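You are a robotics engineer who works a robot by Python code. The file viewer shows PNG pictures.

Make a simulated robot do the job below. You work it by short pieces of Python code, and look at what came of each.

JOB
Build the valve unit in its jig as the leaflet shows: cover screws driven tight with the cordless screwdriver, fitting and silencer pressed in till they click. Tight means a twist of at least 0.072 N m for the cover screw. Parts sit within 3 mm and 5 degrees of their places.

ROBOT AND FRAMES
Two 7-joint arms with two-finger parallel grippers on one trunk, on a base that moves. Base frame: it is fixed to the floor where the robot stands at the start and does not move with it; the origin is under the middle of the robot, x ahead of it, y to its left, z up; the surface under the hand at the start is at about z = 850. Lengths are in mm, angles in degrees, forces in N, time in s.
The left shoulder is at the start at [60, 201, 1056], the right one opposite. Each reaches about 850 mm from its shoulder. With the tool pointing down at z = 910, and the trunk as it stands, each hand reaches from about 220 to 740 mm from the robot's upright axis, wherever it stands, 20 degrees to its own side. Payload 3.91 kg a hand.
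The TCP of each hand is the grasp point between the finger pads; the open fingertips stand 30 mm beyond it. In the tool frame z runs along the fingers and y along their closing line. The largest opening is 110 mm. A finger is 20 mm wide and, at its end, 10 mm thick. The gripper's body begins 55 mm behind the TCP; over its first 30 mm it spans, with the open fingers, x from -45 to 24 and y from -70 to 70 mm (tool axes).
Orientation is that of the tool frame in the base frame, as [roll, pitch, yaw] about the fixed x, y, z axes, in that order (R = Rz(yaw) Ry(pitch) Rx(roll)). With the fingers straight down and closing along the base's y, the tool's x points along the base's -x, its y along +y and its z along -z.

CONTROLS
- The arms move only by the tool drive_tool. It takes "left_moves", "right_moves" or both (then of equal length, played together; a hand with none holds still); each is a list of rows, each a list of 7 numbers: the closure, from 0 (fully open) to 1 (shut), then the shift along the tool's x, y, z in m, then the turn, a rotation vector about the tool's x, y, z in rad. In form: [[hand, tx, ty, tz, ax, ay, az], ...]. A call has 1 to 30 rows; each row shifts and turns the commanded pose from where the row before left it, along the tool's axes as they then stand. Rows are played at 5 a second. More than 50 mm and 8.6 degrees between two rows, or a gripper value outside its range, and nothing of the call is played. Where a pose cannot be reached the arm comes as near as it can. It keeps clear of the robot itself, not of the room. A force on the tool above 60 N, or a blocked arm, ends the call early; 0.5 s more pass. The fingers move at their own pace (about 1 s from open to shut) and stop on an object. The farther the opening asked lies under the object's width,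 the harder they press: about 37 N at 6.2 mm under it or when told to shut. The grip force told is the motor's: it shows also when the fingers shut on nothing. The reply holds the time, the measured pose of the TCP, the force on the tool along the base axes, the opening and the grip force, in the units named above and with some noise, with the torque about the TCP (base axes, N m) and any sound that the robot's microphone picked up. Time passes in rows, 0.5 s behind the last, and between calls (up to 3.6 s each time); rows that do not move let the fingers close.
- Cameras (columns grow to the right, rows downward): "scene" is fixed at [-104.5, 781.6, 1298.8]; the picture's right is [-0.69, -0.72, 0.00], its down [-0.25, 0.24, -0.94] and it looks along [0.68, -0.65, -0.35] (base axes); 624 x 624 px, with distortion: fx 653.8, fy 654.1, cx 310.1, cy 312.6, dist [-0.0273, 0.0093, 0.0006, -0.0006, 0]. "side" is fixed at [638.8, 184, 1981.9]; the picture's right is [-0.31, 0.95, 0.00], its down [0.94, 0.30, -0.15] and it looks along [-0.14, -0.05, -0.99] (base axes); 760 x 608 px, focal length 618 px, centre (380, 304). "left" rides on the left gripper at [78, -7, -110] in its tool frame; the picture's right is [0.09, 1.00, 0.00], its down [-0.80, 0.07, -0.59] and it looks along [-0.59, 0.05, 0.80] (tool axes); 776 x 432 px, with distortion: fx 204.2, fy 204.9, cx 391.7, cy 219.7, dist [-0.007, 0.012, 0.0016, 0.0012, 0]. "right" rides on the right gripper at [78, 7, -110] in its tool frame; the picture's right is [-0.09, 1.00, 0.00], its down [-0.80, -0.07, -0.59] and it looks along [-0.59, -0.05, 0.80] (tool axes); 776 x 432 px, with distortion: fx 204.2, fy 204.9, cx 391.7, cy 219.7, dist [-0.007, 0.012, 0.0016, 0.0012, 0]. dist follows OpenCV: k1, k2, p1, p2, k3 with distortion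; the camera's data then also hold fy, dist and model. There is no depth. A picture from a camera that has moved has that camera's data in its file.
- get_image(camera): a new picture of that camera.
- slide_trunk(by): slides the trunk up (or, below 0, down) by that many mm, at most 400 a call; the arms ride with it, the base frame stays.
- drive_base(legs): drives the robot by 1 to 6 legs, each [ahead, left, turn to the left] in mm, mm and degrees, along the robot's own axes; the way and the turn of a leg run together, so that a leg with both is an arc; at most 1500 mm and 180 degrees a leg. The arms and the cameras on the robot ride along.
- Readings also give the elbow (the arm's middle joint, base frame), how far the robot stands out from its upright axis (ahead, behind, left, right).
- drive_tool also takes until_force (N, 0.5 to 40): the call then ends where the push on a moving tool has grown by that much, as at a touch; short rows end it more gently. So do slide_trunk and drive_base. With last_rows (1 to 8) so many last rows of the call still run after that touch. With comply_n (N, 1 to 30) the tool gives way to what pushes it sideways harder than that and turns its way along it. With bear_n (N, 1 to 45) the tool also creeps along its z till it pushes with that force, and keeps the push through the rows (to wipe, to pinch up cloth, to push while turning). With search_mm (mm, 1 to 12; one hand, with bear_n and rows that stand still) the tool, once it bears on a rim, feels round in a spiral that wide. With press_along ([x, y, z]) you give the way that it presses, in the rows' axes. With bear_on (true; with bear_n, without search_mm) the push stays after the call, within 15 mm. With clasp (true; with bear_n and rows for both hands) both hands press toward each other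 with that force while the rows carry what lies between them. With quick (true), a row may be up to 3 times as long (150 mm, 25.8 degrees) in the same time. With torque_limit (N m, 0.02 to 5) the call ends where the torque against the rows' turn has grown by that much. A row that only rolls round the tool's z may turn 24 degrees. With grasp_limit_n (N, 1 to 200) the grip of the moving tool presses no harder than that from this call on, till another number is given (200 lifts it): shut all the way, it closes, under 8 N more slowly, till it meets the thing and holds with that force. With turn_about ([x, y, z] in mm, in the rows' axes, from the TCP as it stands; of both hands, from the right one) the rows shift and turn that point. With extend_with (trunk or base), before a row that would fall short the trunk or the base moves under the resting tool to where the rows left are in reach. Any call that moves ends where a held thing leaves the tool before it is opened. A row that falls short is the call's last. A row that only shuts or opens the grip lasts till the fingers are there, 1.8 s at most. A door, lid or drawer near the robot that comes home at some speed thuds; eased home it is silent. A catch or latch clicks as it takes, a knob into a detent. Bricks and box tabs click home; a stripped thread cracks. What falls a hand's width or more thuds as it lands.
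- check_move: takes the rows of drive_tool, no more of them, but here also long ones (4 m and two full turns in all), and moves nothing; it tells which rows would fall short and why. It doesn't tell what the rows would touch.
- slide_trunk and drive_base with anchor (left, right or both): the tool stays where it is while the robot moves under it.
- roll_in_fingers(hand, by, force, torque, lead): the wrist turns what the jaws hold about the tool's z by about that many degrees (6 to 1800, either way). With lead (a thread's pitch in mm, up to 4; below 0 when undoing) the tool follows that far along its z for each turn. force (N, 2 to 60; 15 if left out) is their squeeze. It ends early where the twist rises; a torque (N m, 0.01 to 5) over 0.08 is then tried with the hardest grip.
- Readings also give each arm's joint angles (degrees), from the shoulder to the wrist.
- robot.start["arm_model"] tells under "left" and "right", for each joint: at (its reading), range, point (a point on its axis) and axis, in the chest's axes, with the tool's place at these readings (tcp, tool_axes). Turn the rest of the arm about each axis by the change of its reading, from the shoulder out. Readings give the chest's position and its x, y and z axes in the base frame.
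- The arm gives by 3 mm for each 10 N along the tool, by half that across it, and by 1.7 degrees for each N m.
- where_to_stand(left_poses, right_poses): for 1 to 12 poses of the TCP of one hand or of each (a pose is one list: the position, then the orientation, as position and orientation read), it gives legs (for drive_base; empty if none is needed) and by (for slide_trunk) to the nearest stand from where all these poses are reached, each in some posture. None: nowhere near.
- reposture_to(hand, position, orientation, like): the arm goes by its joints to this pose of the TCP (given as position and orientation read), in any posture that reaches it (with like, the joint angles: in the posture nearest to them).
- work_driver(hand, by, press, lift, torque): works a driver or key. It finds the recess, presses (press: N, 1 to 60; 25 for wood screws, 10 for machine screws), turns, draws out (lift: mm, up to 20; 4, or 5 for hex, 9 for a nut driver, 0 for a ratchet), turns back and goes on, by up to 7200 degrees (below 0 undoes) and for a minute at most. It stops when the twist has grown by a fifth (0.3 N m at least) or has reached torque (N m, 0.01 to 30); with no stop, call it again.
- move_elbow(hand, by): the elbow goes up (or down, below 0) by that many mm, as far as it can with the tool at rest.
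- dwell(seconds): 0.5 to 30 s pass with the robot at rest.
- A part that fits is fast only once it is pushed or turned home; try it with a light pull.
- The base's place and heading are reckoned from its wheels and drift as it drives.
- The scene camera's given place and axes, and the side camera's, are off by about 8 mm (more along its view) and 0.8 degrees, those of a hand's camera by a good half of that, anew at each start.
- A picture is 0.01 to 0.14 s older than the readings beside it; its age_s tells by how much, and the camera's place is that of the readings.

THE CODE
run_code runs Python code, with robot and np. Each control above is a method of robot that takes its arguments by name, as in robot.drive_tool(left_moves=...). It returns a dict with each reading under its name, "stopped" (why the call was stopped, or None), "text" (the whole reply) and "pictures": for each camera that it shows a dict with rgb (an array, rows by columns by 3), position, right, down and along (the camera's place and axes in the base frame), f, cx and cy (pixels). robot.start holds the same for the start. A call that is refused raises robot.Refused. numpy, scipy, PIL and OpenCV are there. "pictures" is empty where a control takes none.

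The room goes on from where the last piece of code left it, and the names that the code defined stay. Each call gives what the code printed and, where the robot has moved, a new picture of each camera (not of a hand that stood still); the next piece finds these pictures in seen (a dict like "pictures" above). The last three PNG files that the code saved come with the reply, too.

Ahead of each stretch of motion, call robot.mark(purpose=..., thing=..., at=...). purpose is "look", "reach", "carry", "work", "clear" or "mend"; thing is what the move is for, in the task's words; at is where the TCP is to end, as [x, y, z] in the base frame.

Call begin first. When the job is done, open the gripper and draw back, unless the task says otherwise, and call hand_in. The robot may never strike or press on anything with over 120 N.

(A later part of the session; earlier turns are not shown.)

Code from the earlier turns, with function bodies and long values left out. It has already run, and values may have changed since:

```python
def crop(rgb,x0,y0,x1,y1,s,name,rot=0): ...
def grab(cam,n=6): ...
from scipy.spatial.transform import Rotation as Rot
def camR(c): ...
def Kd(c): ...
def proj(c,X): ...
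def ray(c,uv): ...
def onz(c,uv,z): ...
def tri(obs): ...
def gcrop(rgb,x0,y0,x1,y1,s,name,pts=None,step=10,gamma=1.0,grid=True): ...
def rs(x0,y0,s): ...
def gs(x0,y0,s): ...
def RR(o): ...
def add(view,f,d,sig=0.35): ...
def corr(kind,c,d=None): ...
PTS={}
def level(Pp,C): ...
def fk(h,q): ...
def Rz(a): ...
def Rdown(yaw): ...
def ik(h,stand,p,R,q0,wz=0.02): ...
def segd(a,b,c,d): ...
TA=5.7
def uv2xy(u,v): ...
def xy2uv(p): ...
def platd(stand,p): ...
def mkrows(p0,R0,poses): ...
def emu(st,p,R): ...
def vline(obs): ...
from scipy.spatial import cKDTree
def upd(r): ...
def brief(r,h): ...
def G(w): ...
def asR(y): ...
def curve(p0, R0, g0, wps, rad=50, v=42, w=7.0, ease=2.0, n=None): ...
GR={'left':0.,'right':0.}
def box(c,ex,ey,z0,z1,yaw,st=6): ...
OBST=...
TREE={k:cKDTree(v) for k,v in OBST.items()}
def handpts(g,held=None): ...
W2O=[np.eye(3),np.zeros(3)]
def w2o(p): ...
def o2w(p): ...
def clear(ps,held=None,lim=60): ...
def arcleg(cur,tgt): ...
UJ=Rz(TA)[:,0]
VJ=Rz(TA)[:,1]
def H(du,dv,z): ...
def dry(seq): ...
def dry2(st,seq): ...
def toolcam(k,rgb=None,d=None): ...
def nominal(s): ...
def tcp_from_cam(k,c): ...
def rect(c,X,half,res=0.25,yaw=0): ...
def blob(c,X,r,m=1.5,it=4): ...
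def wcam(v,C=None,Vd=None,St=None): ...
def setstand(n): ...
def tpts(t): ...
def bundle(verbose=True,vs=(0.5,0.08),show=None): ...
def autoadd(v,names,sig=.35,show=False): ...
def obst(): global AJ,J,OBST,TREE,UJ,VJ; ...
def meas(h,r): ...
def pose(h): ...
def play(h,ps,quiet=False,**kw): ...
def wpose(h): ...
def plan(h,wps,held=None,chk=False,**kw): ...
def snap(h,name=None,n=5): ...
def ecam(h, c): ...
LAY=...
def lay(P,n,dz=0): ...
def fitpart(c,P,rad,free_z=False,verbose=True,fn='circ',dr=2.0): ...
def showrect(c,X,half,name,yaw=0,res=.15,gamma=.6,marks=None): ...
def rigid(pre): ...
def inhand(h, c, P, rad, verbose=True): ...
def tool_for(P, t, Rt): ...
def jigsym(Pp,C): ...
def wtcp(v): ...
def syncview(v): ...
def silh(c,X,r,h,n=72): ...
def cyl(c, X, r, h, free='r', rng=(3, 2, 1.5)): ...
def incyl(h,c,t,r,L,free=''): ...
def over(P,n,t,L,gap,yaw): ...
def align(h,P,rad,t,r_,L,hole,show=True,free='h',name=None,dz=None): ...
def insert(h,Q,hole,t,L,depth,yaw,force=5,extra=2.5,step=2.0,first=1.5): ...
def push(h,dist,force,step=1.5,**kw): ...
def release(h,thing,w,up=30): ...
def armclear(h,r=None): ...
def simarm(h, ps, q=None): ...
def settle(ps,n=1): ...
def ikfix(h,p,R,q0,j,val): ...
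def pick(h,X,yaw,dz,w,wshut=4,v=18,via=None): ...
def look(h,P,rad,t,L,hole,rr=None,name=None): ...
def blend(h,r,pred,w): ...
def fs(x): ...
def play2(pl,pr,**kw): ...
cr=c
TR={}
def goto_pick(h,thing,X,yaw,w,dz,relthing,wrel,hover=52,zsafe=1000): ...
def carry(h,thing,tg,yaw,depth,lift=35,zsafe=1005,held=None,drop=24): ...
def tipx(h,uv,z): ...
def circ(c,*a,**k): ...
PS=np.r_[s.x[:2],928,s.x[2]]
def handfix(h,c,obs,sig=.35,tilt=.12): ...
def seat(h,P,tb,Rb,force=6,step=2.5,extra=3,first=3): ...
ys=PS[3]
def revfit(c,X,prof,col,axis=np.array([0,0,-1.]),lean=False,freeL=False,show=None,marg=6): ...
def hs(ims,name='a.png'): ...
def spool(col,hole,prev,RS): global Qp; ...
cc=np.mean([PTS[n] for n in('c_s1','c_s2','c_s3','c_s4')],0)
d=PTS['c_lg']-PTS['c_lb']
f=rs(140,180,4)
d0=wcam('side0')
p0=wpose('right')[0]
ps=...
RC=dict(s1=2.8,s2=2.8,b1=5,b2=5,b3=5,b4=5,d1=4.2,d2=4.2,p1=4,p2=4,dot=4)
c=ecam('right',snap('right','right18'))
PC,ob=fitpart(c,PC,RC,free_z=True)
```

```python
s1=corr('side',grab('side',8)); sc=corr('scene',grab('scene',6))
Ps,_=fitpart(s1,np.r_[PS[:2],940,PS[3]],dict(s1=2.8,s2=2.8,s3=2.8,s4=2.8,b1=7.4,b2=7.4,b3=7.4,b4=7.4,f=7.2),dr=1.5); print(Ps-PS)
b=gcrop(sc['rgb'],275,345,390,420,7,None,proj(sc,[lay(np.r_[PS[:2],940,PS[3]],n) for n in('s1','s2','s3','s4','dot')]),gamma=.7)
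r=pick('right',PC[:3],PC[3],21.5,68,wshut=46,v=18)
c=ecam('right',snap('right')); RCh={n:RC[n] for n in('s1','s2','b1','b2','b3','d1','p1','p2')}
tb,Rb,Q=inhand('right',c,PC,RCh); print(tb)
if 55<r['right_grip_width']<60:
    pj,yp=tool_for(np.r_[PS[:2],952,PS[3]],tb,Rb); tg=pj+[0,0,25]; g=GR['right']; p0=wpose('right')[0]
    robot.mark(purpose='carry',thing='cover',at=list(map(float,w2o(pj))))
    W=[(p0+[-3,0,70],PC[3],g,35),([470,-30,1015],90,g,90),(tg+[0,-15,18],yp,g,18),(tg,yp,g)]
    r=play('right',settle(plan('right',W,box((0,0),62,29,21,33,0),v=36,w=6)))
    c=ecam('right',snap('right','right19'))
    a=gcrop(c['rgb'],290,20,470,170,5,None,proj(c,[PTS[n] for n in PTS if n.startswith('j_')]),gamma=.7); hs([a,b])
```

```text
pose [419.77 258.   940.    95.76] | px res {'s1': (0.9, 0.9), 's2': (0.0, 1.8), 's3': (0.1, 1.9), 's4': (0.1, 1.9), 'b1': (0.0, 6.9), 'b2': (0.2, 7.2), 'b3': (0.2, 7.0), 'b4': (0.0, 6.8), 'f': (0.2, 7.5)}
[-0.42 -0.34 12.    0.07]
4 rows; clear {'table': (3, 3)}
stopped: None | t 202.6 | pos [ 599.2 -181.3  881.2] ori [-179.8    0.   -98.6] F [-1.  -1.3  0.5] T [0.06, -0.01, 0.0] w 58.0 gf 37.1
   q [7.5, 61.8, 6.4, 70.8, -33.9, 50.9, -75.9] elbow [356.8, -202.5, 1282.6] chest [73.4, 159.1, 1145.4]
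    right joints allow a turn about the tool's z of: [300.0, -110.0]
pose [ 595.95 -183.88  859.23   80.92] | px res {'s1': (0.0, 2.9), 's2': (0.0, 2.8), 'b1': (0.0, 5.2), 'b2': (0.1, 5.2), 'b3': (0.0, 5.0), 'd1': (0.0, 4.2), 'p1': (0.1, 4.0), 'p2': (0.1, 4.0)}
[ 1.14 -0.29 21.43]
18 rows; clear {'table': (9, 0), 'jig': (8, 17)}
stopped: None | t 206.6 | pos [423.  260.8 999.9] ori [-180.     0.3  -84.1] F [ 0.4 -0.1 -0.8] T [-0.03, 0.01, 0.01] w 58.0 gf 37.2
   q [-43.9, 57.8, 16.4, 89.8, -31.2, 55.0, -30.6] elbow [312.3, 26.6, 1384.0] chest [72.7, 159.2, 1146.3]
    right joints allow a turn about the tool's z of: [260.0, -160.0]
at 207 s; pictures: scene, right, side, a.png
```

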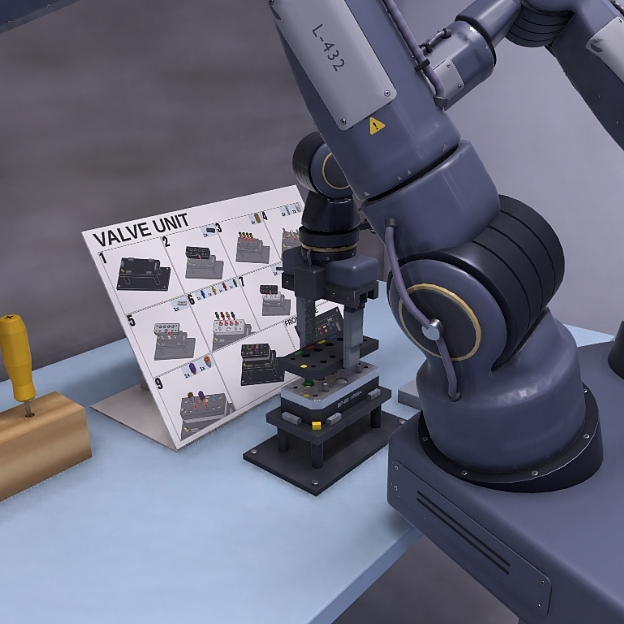

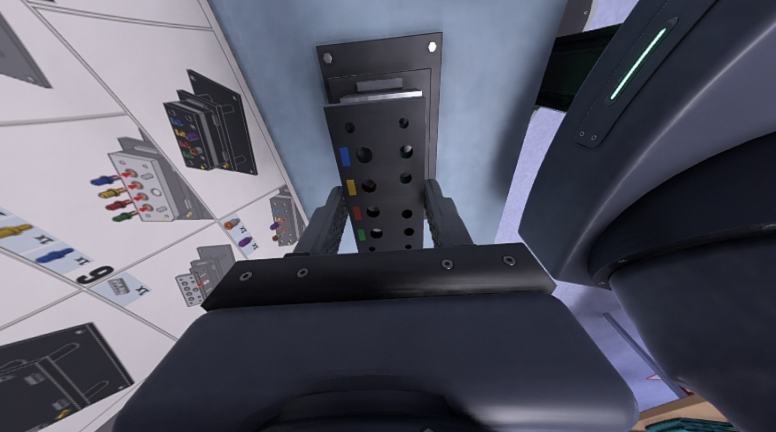

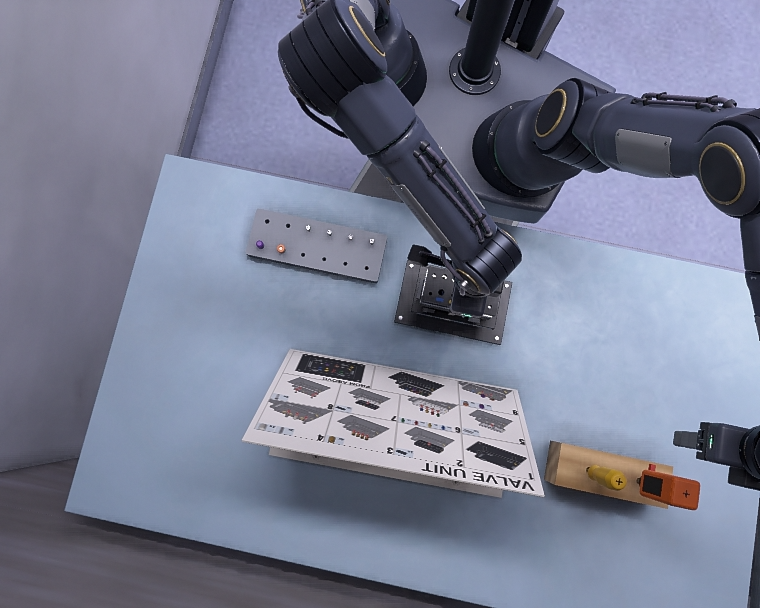

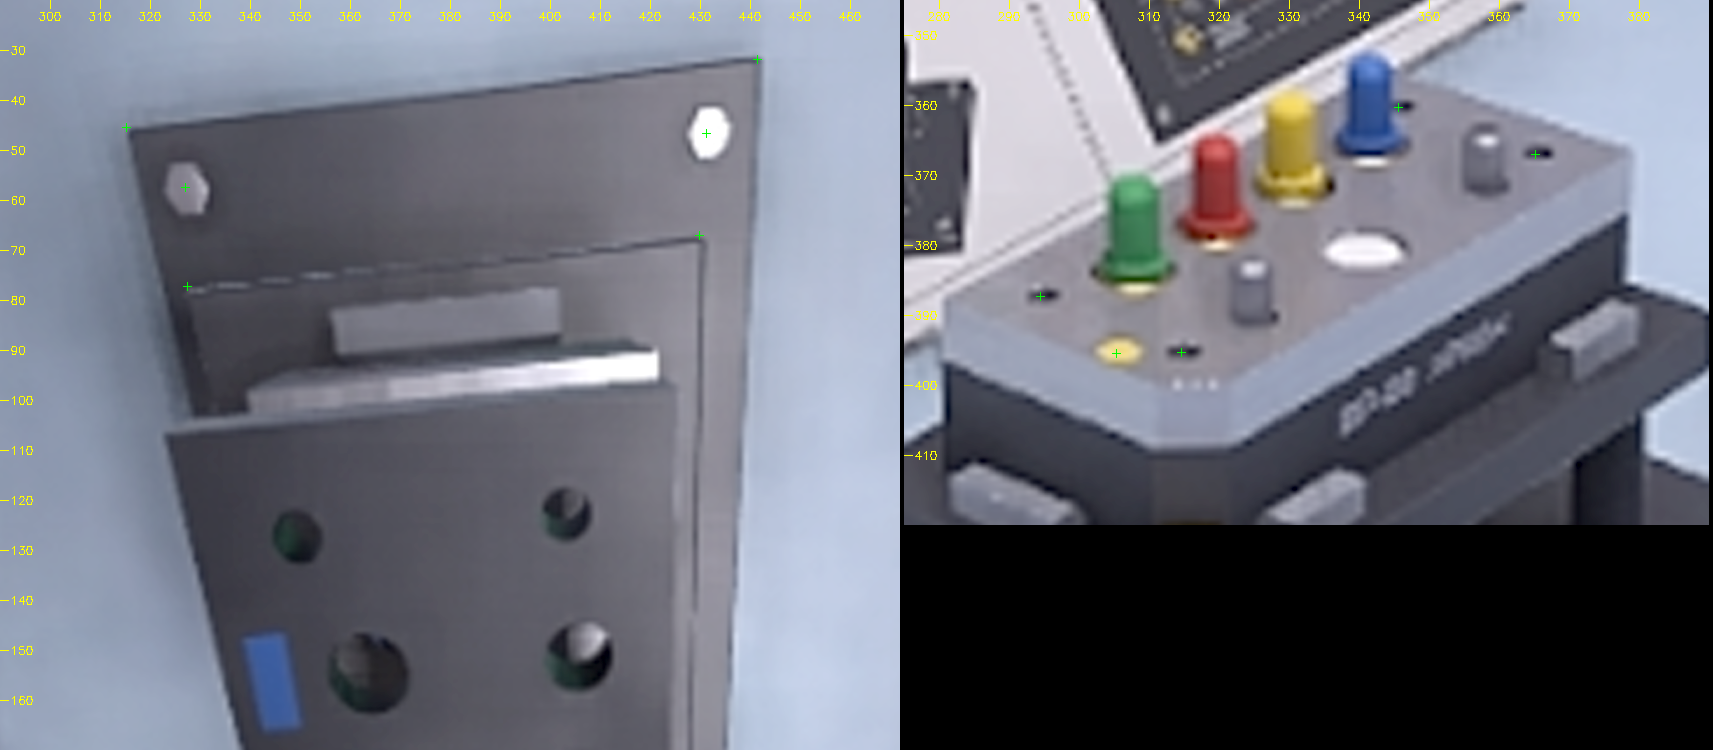

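```python
f=gs(290,20,5)
handfix('right',c,[('j_bfr',f(187,188)),('j_bnr',f(709,132)),('j_pfr',f(127,130)),('j_pnr',f(760,58)),('j_tnr',f(703,238)),('j_tfr',f(188,291))])
c=ecam('right',c); p,R=wpose('right')
tb2,Rb2,Q=inhand('right',c,np.r_[p+R@tb,PS[3]],{n:RC[n] for n in('s1','s2','b1','b2','b3','p2','d2')}); print(tb2,tb,'offset',Rz(-AJ)@(Q[:3]-Ps[:3]),Q[3]-Ps[3])
PT=np.r_[(Ps[:2]+PS[:2])/2,952,Ps[3]]
if np.linalg.norm(tb2-tb)<1.2:
    r,pj=seat('right',PT,(tb+tb2)/2,Rb2)
    sc=corr('scene',grab('scene',6))
    gcrop(sc['rgb'],275,340,390,420,8,'a.png',proj(sc,[lay(PT,n) for n in('p2','s3','s4','d2','dot','s2')]),gamma=.6)
```

```text
hand fix [ 0.62 -0.47 -0.95  0.1  -0.02 -0.16] res [-0.1  0.3  0.   0.3 -0.1 -0.1  0.   0.2  0.  -0.3  0.1 -0.3]
pose [421.8  258.88 977.3   95.4 ] | px res {'s1': (0.1, 2.9), 's2': (0.1, 2.8), 'b1': (0.1, 5.1), 'b2': (0.0, 5.1), 'b3': (0.2, 5.0), 'p2': (0.0, 3.9), 'd2': (0.1, 4.0)}
[ 1.2  -0.33 21.2 ] [ 1.14 -0.29 21.43] offset [ 2.11  0.66 37.3 ] -0.3594499907702442
stopped: stopped in row 9 (right hand): the force on the tool changed by as much as was asked; the commanded pose now lies on the row's line, as far along as the tool got | t 208.9 | pos [420.7 259.8 983.4] ori [-179.9   -0.1  -83.6] F [-0.1  0.1 -1.1] T [0.02, -0.01, -0.05] w 58.0 gf 36.9
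   q [-44.0, 58.9, 15.7, 91.1, -32.1, 52.9, -30.1] elbow [315.4, 30.7, 1378.8] chest [72.7, 159.3, 1146.3]
    right joints allow a turn about the tool's z of: [260.0, -160.0] / stopped in row 9 (right hand): the force on the tool changed by as much as was asked; the commanded pose now lies on the row's line, as far along as the tool got
above seat 10.1
at 209 s; pictures: scene, right, side, a.png
```

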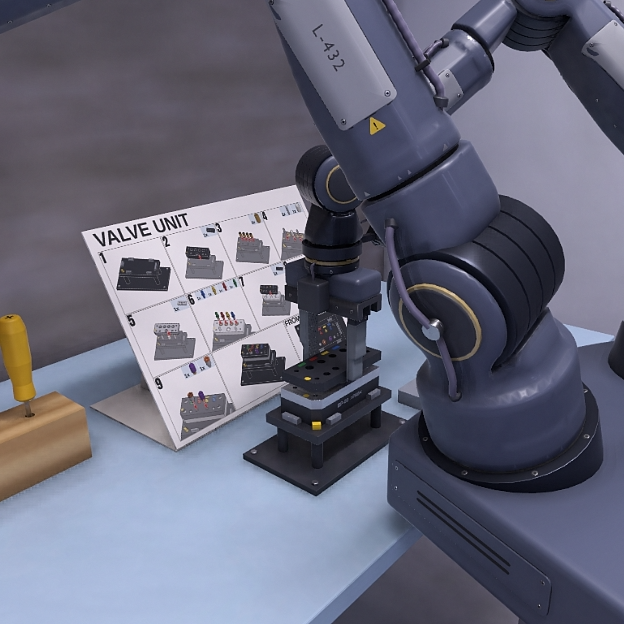

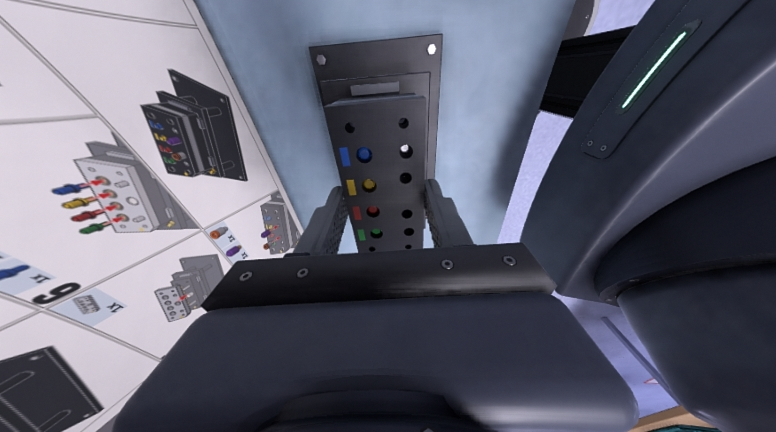

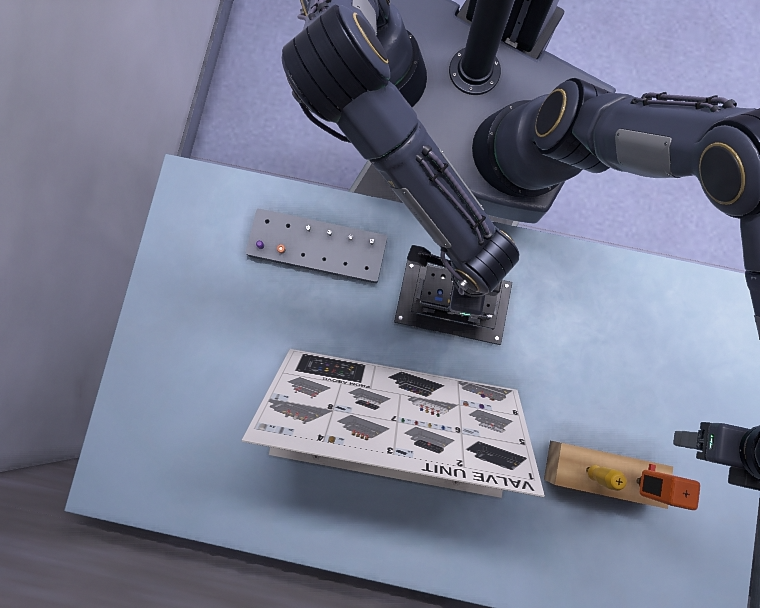

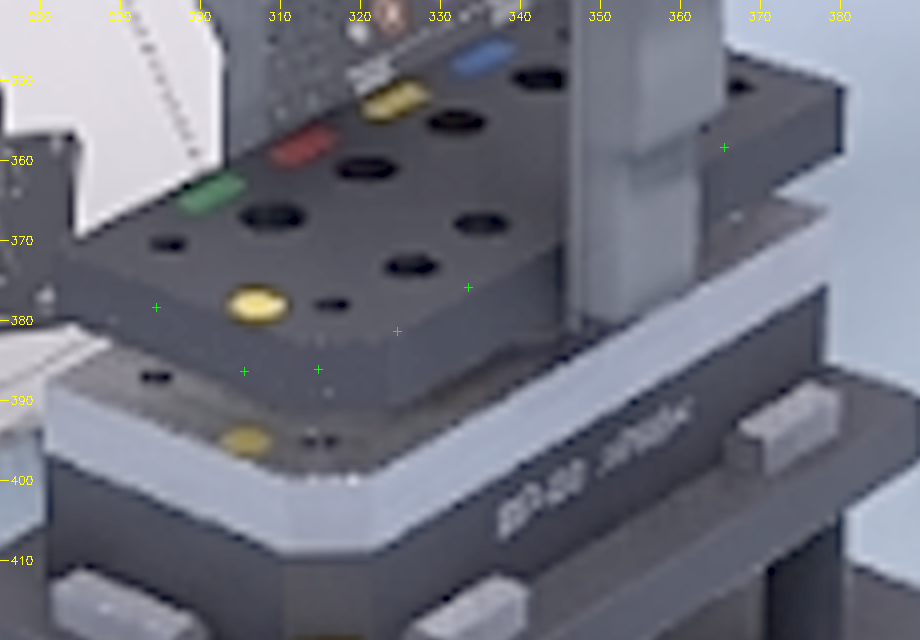

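```python
c=ecam('right',snap('right','right20'))
gcrop(c['rgb'],290,20,470,200,6,'a.png',proj(c,[PTS[n] for n in PTS if n.startswith('j_')]),gamma=.6)
Qs,_=fitpart(sc,PT+[-1.4,-1.4,10.5,0],{n:RC[n] for n in('b2','b3','b4','p2','d2','dot')},dr=2); print(Qs-PT)
```

```text
pose [418.83 256.63 962.5   95.95] | px res {'b2': (0.1, 4.7), 'b3': (0.1, 4.7), 'b4': (0.1, 5.1), 'p2': (0.2, 4.0), 'd2': (0.1, 3.8), 'dot': (0.2, 4.0)}
[-1.16 -1.54 10.5   0.18]
at 209 s; pictures: a.png
```

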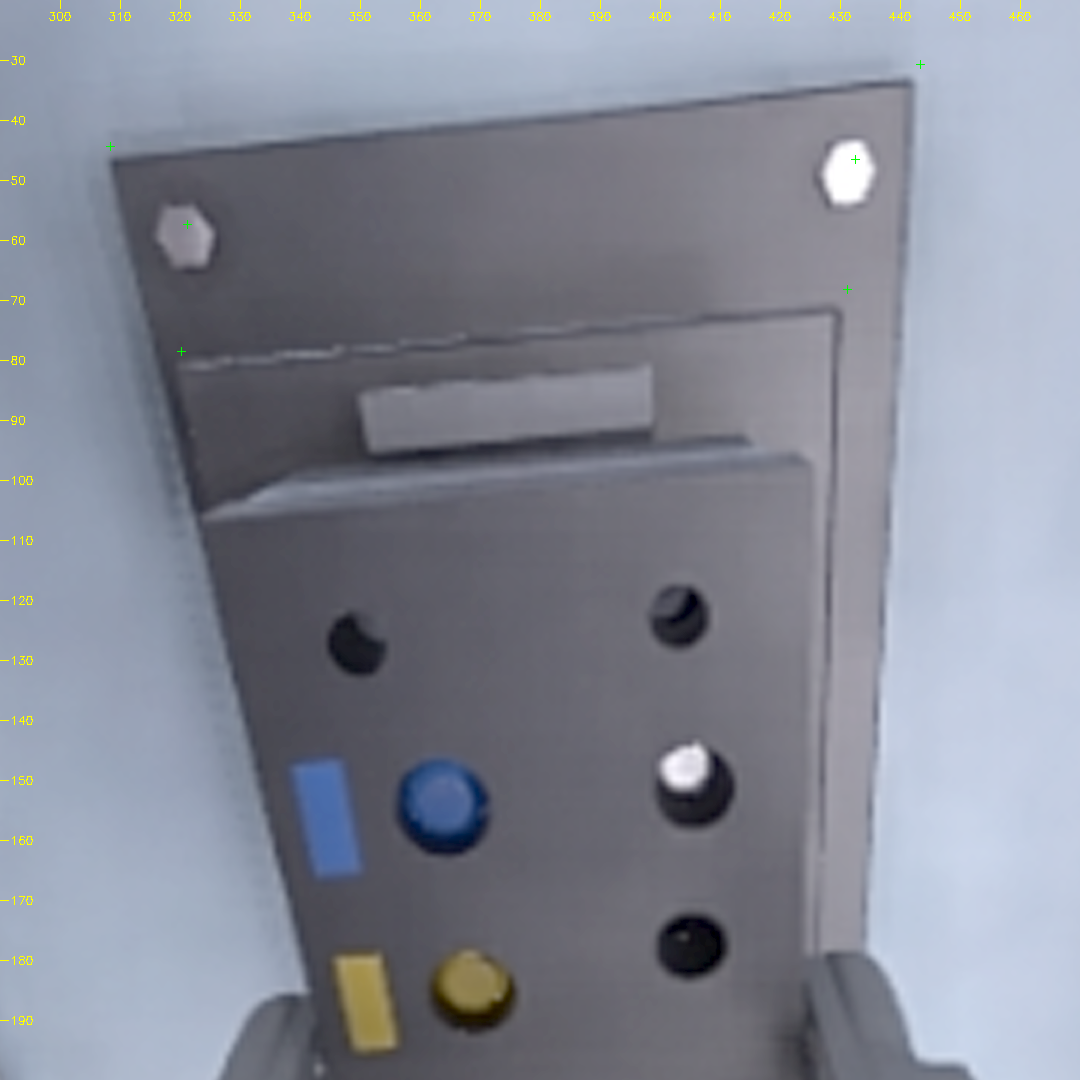

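```python
f=gs(290,20,6)
handfix('right',c,[('j_bfr',f(186,236)),('j_bnr',f(848,172)),('j_pfr',f(109,159)),('j_pnr',f(913,79)),('j_tnr',f(838,311)),('j_tfr',f(178,369))])
c=ecam('right',c); p,R=wpose('right')
tb2,Rb2,Q=inhand('right',c,np.r_[p+R@tb,PS[3]],{n:RC[n] for n in('s1','s2','p1','p2','d2')}); print(tb2,'offset',Q-PT)
print('pin top',onz(c,f(685,768),950)-lay(PT,'d1',-2))
dxy=-((Q-PT)[:2]+(Qs-PT)[:2])/2; print(dxy)
if np.linalg.norm(dxy)<3:
    g=GR['right']; p1=p+np.r_[dxy*.9,0]; yv=np.degrees(np.arctan2(-R[1,0],-R[0,0]))-(Q[3]-PT[3])*.5
    ps=[(w2o(p1+[0,0,z]),W2O[0]@Rdown(yv),g) for z in (1,1,-.5,-2,-4,-6,-8,-10,-12,-13.5)]
    r=play('right',ps,until_force=6); print('sunk',p[2]-wpose('right')[0][2])
    sc=corr('scene',grab('scene',6))
    gcrop(sc['rgb'],275,340,390,420,8,'a.png',proj(sc,[lay(PT,n) for n in('p2','s3','s4','d2','dot','s2')]),gamma=.6)
```

```text
hand fix [-0.82 -1.93  0.36  0.12 -0.02  0.07] res [-0.2  0.2  0.   0.3 -0.1  0.2  0.1  0.2  0.1 -0.7  0.  -0.2]
pose [418.46 256.88 962.51  95.95] | px res {'s1': (0.1, 2.8), 's2': (0.1, 2.8), 'p1': (0.1, 4.0), 'p2': (0.1, 3.9), 'd2': (0.1, 4.0)}
[ 1.14 -0.32 21.25] offset [-1.52 -1.29 10.51  0.19]
pin top [-1.21  0.24  0.  ]
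[1.34 1.42]
stopped: stopped in row 10 (right hand): the force on the tool changed by as much as was asked; the commanded pose now lies on the row's line, as far along as the tool got | t 211.8 | pos [423.7 262.6 973. ] ori [180.   -0.2 -83.6] F [-1.2 -0.6  0.9] T [0.09, -0.01, -0.01] w 58.0 gf 36.8
   q [-44.1, 60.5, 15.2, 90.4, -32.5, 52.1, -30.0] elbow [323.2, 38.1, 1373.8] chest [72.6, 159.2, 1146.3]
    right joints allow a turn about the tool's z of: [260.0, -160.0] / stopped in row 10 (right hand): the force on the tool changed by as much as was asked; the commanded pose now lies on the row's line, as far along as the tool got
sunk 10.763864167722204
at 212 s; pictures: scene, right, side, a.png
```

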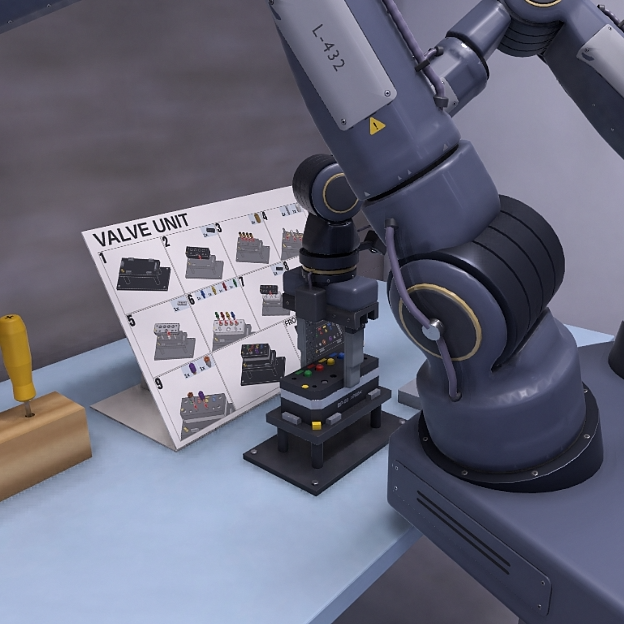

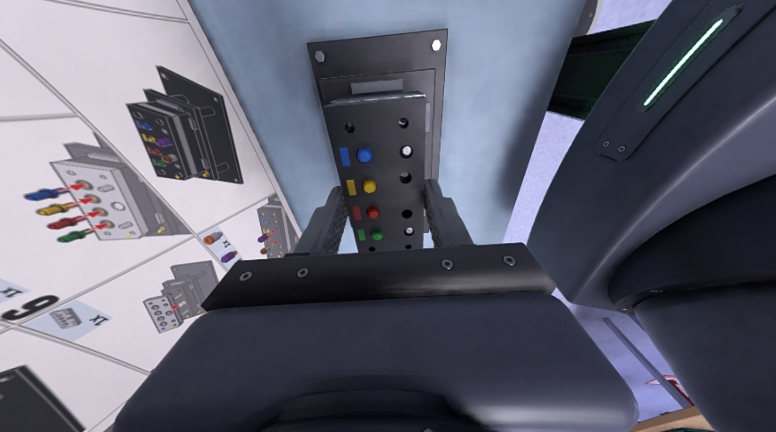

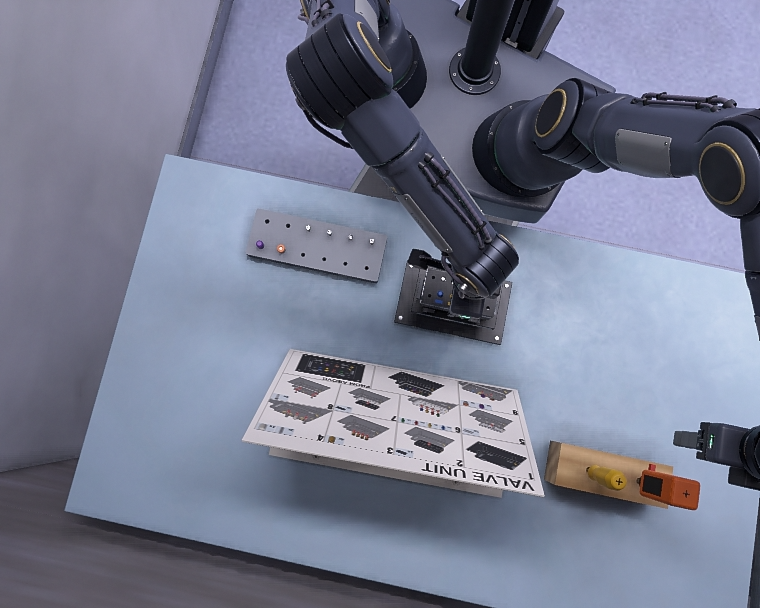

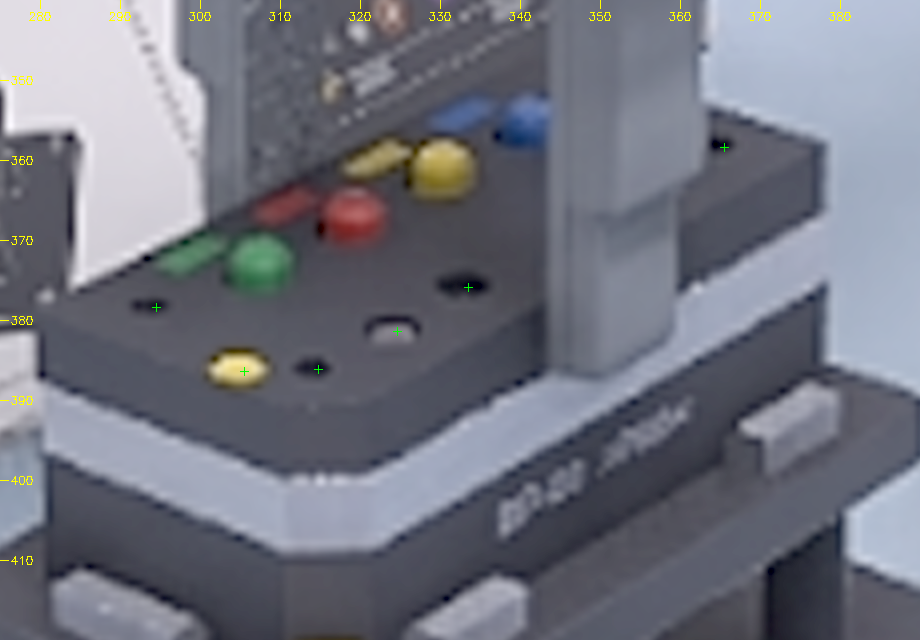

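```python
Qs,_=fitpart(sc,PT+[.5,.5,0,0],dict(p2=4,d2=4.2,dot=4,s3=2.8,s4=2.8),dr=1.5); print('scene: cover-body',Qs-PS)
c=ecam('right',snap('right','right21'))
gcrop(c['rgb'],290,15,470,245,5,'a.png',proj(c,[PTS[n] for n in PTS if n.startswith('j_')]),gamma=.6);
```

```text
pose [421.02 258.54 952.    95.82] | px res {'p2': (0.1, 3.8), 'd2': (0.5, 3.4), 'dot': (0.1, 4.1), 's3': (0.2, 2.5), 's4': (0.1, 2.5)}
scene: cover-body [ 0.83  0.2  24.    0.12]
at 212 s; pictures: a.png
```

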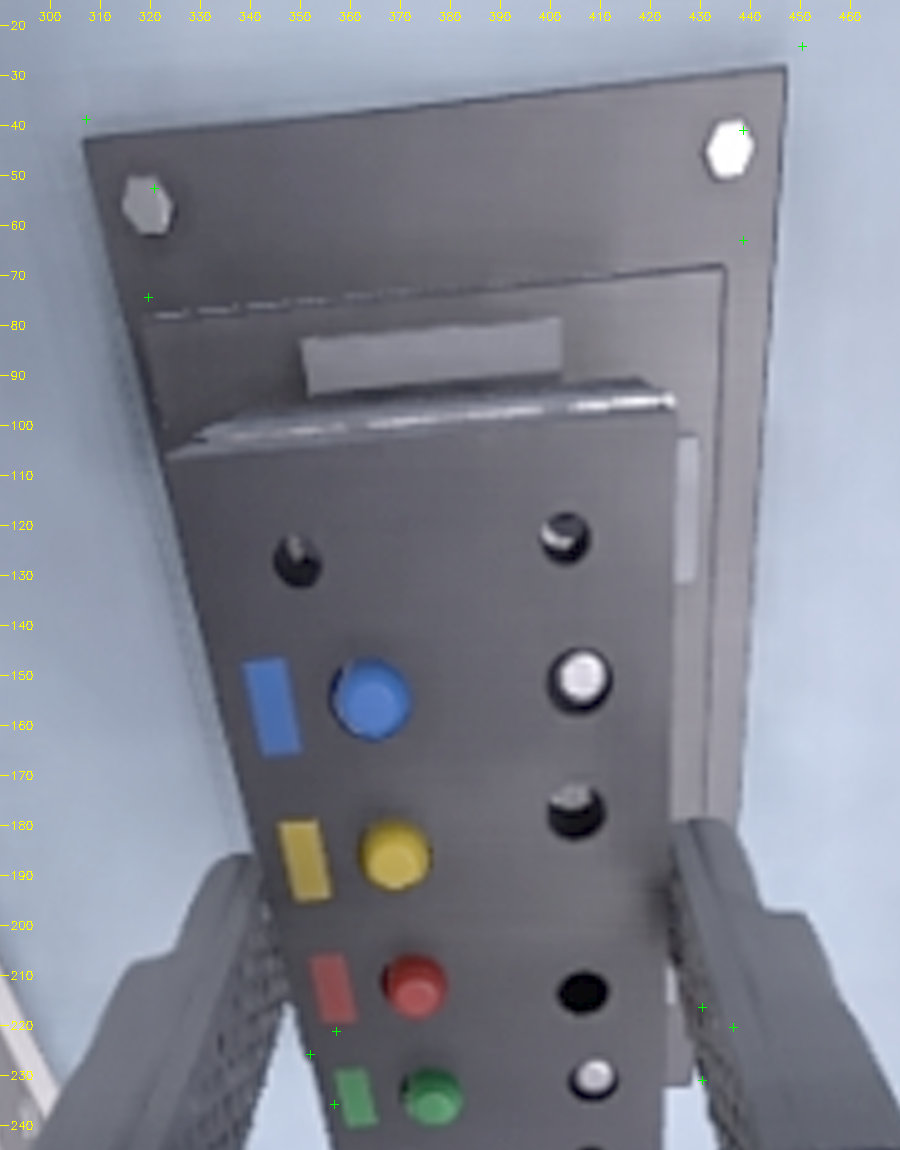

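```python
cl=ecam('left',snap('left')); d0=wcam('side0'); l10=wcam('left10')
g1=gs(450,120,8); g2=rs(520,380,6); g3=gs(610,300,8)
top=tri([(cl,(380.8,237.5)),(d0,g2(998,683)),(l10,g1(1006,664))]); print('top',top)
hole=tri([(cr,g3(170,104)),(l10,g1(615,393)),(wcam('left0'),rs(440,170,6)(540,511)),(wcam('left2'),gs(10,20,4)(548,790))]); print('hole',hole)
ax=np.r_[top[0][:2]]
def zat(c,uv,xy):
    v=ray(c,uv)[0]; t=((np.array(xy)-c['position'][:2])@v[:2])/(v[:2]@v[:2]); return c['position']+v*t
print('nose end',zat(cr,g3(280,232),ax),'housing bottom near-right corner',zat(cr,g3(452,360),ax-UJ[:2]*19-VJ[:2]*19),'pad bottom',zat(cr,g3(497,470),ax-UJ[:2]*14-VJ[:2]*20))
print('bar end',tri([(cr,g3(552,268)),(cl,(385,172.5)),(l10,g1(708,345))]))
T=top[0]
ed=[T+UJ*a*20.5+VJ*b*20.5+[0,0,z] for a in(-1,1) for b in(-1,1) for z in(0,-100)]
a=gcrop(cl['rgb'],350,160,420,255,7,None,proj(cl,ed+[T,hole[0]]),gamma=.7); b=gcrop(l10['rgb'],515,150,600,220,9,None,proj(l10,ed),gamma=.7); hs([a,b])
print(TA,AJ)
```

```text
top (array([ 625.1 ,  637.99, 1075.45]), [array([-0.2, -0.3]), array([0.3, 0.1]), array([-0.1,  0.1])])
hole (array([628.16, 639.18, 916.74]), [array([0.9, 1.6]), array([-0.4,  0.2]), array([-0.2, -0.4]), array([0.9, 0.1])])
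nose end [627.94 635.74 937.78] housing bottom near-right corner [608.44 616.92 966.01] pad bottom [615.51 614.82 978.13]
bar end (array([597.9 , 635.33, 956.17]), [array([0.9, 0. ]), array([0.1, 0.2]), array([-0.4,  0.1])])
5.7 5.831394783585807
at 212 s; pictures: a.png
```

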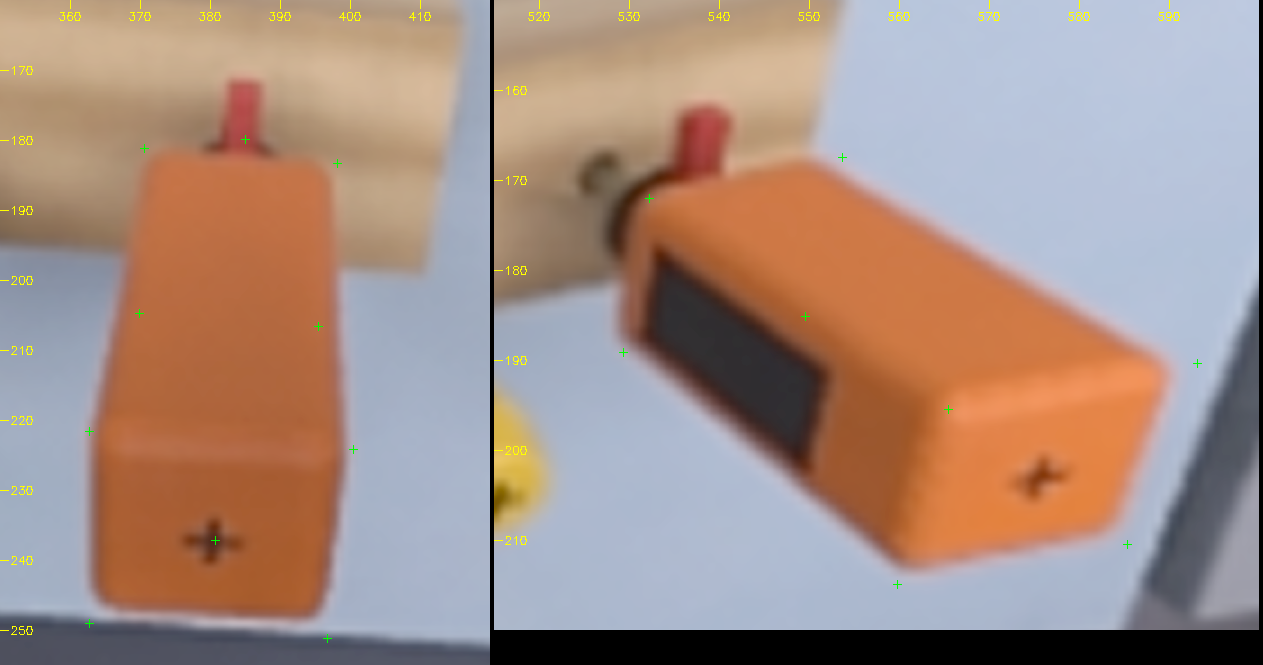

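```python
OBST['jig']=np.vstack([OBST['jig'],box(PS,29,62,940,953,AJ)]); TREE['jig']=cKDTree(OBST['jig'])
p0=wpose('right')[0]; release('right','cover',67)
pr=plan('right',[(p0+[0,0,35],ys,G(67),20),([440,-60,985],40,G(40),90),([445,-215,945],AJ,G(30))])
axd=(top[0]-hole[0]); axd/=np.linalg.norm(axd); print(np.degrees(axd[:2]))
GP=top[0]-axd*48; tilt=np.degrees(axd@UJ); Rg=Rot.from_rotvec(VJ*np.radians(tilt*.7)).as_matrix()@Rdown(AJ)
robot.mark(purpose='reach',thing='cordless screwdriver',at=list(map(float,w2o(GP))))
pl=plan('left',[(GP+axd*100,Rg,G(66),30),(GP+axd*40,Rg,G(62),0),(GP,Rg,G(58))],v=25,n=len(pr))
r=play2(settle(pl),pr)
cl=ecam('left',snap('left')); print(wpose('left')[0]-GP)
gcrop(cl['rgb'],300,130,480,260,6,'a.png',proj(cl,[T+UJ*a*20+VJ*b*20+[0,0,z] for a in(-1,) for b in(-1,1) for z in(-50,-109)]+[hole[0]]),gamma=.7);
```

```text
16 rows; clear {'jig': (3, 0), 'tray': (40, 13)}
[-1.1  -0.43]
16 rows; clear {'drv': (7, 15), 'yellowdrv': (22, 12)}
stopped: None | t 216.6 | pos [ 626.2  640.  1027.4] ori [ 180.     0.7 -174. ] F [ 0.4  0.4 -0.8] T [-0.01, -0.01, 0.0] w 58.4 gf 0.1
   q [25.2, 37.8, -30.0, 66.1, 5.3, 64.3, -30.5] elbow [391.8, 473.1, 1366.6] chest [73.1, 158.6, 1145.7]
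    left joints allow a turn about the tool's z of: [160.0, -230.0] / right joints allow a turn about the tool's z of: [250.0, -190.0]
stopped: None | t 216.6 | pos [ 447.9 -217.1  947.2] ori [-179.7   -0.2 -174.3] F [1.  0.4 0.3] T [0.0, 0.01, 0.02] w 30.8 gf 0.0
   q [1.2, 36.0, -13.2, 105.2, -20.4, 37.0, -13.9] elbow [257.8, -190.6, 1404.6] chest [73.1, 158.6, 1145.7]
    left joints allow a turn about the tool's z of: [160.0, -230.0] / right joints allow a turn about the tool's z of: [250.0, -190.0]
[-0.27  0.7  -0.04]
at 217 s; pictures: scene, right, left, side, a.png
```

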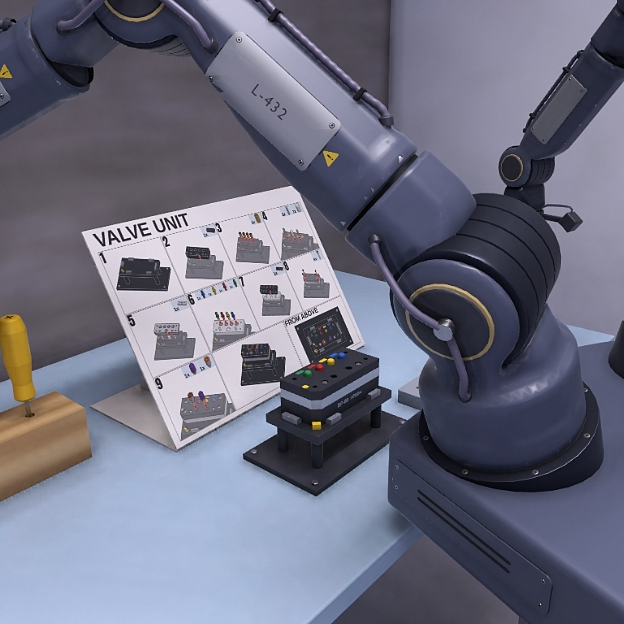

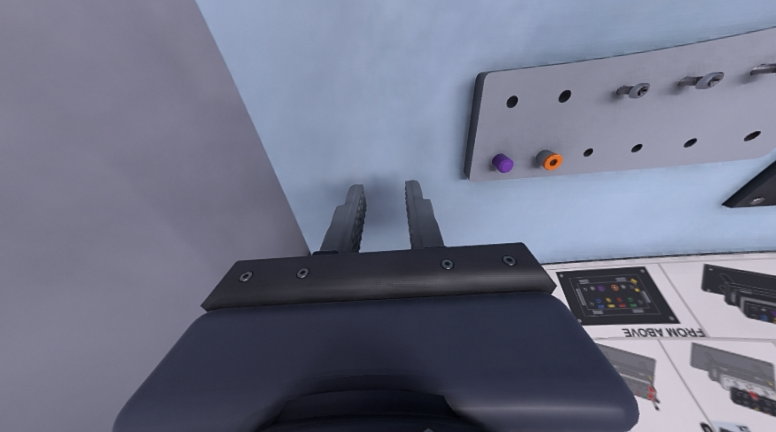

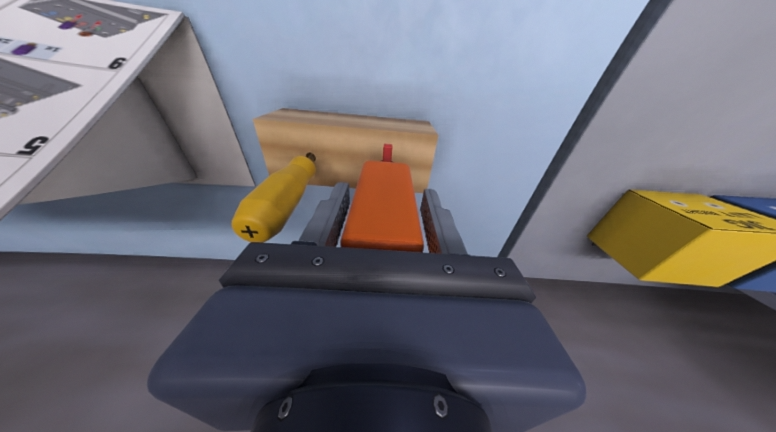

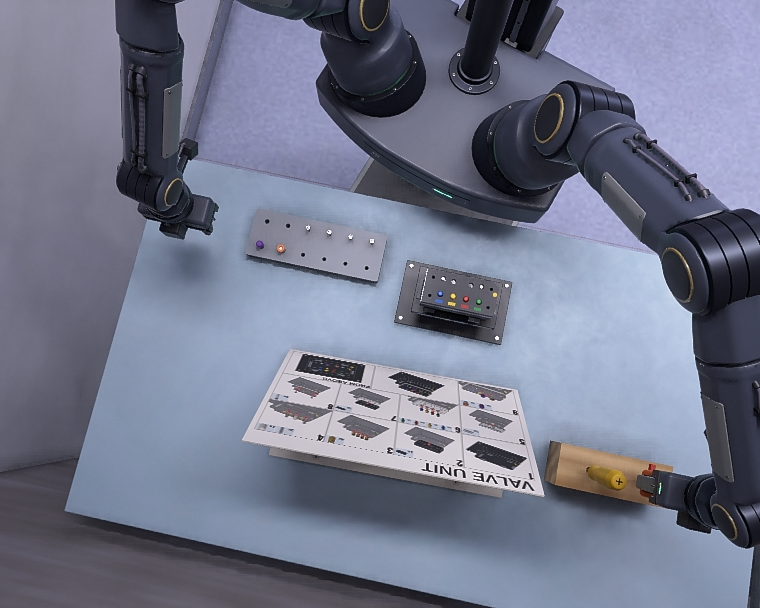

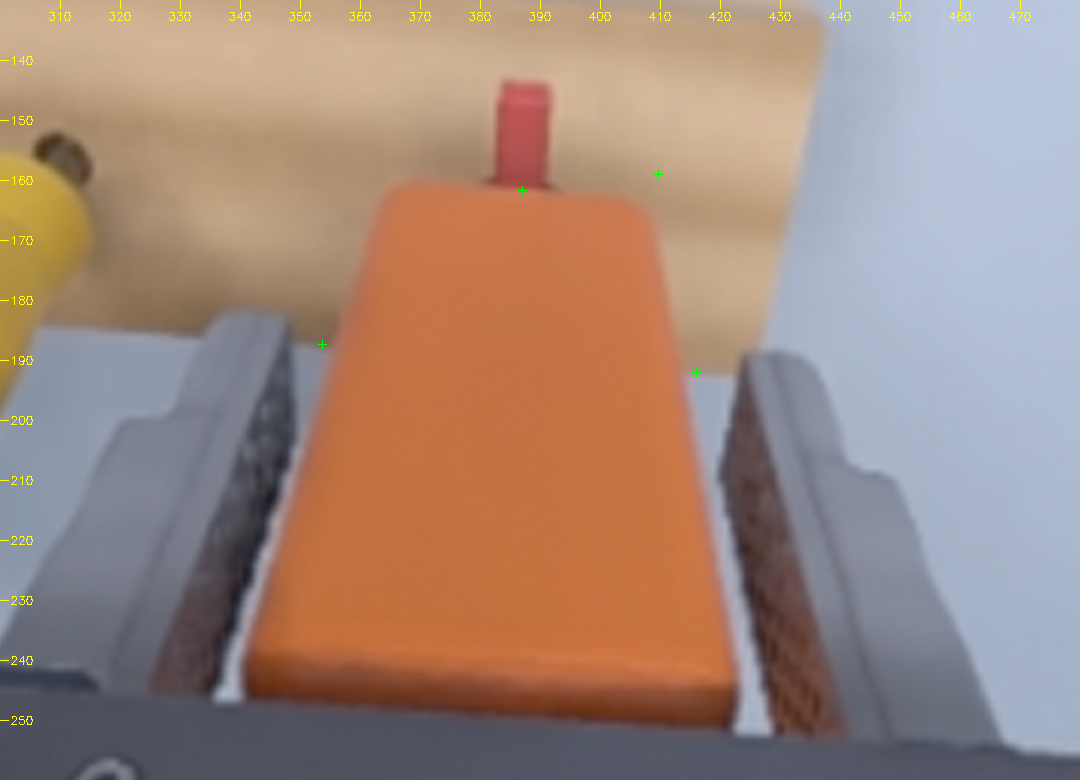

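```python
p,R=pose('left'); r=play('left',[(p,R,1.0)])
DRV_HOME=wpose('left'); print(DRV_HOME[0])
cl=ecam('left',snap('left')); DRV_IMG=cl['rgb'].copy()
if 36<r['left_grip_width']<42:
    p0,R0=DRV_HOME; heldD=np.vstack([box((0,0),20,20,-48,62,0),box((0,0),13,13,62,90,0),box((0,0),3,3,90,177,0),box((22,0),9,4,65,78,0)])
    tg=np.r_[TR['sc4'][:2],1069]
    robot.mark(purpose='carry',thing='cordless screwdriver',at=list(map(float,w2o(tg-[0,0,15]))))
    W=[(p0+[0,0,80],R0,1.,0),(p0+[0,0,125],R0,1.,40),([480,560,1165],AJ,1.),([425,200,1165],AJ,1.,90),(tg+[3,15,50],AJ,1.,40),(tg,AJ,1.)]
    t0=TREE.pop('drv'); ps=settle(plan('left',W,heldD,v=42,rad=70)); r=play('left',ps)
    cr=ecam('right',snap('right','right22')); p,R=wpose('left')
    gcrop(cr['rgb'],600,40,776,140,7,'a.png',proj(cr,[TR['sc4'],TR['sc3']]+[p+R@[0,0,z] for z in(140,150,160,170,177)]),gamma=.8)
```

```text
stopped: None | t 218.1 | pos [ 626.3  640.2 1027.3] ori [-179.3    0.6 -174. ] F [-0.1 -0.8  0. ] T [-0.09, -0.03, -0.05] w 41.8 gf 37.4
   q [25.7, 37.8, -29.7, 65.8, 5.8, 64.5, -31.0] elbow [391.2, 472.9, 1362.6] chest [73.1, 158.5, 1145.7]
    left joints allow a turn about the tool's z of: [160.0, -230.0]
[ 625.75  639.23 1027.38]
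24 rows; clear {'block': (1, 1), 'yellowdrv': (48, 4), 'table': (14, 0), 'jig': (28, 15), 'tray': (2, 23)}
stopped: None | t 223.8 | pos [ 379.4  -35.  1069.7] ori [-179.8    0.2 -174. ] F [ 0.7 -0.5 -2.6] T [0.02, 0.0, -0.01] w 41.8 gf 37.0
   q [-46.7, 44.7, 6.4, 93.1, -19.7, 59.9, 82.9] elbow [314.7, 228.8, 1429.8] chest [71.9, 156.8, 1146.4]
    left joints allow a turn about the tool's z of: [290.0, -140.0]
at 224 s; pictures: scene, left, side, a.png
```

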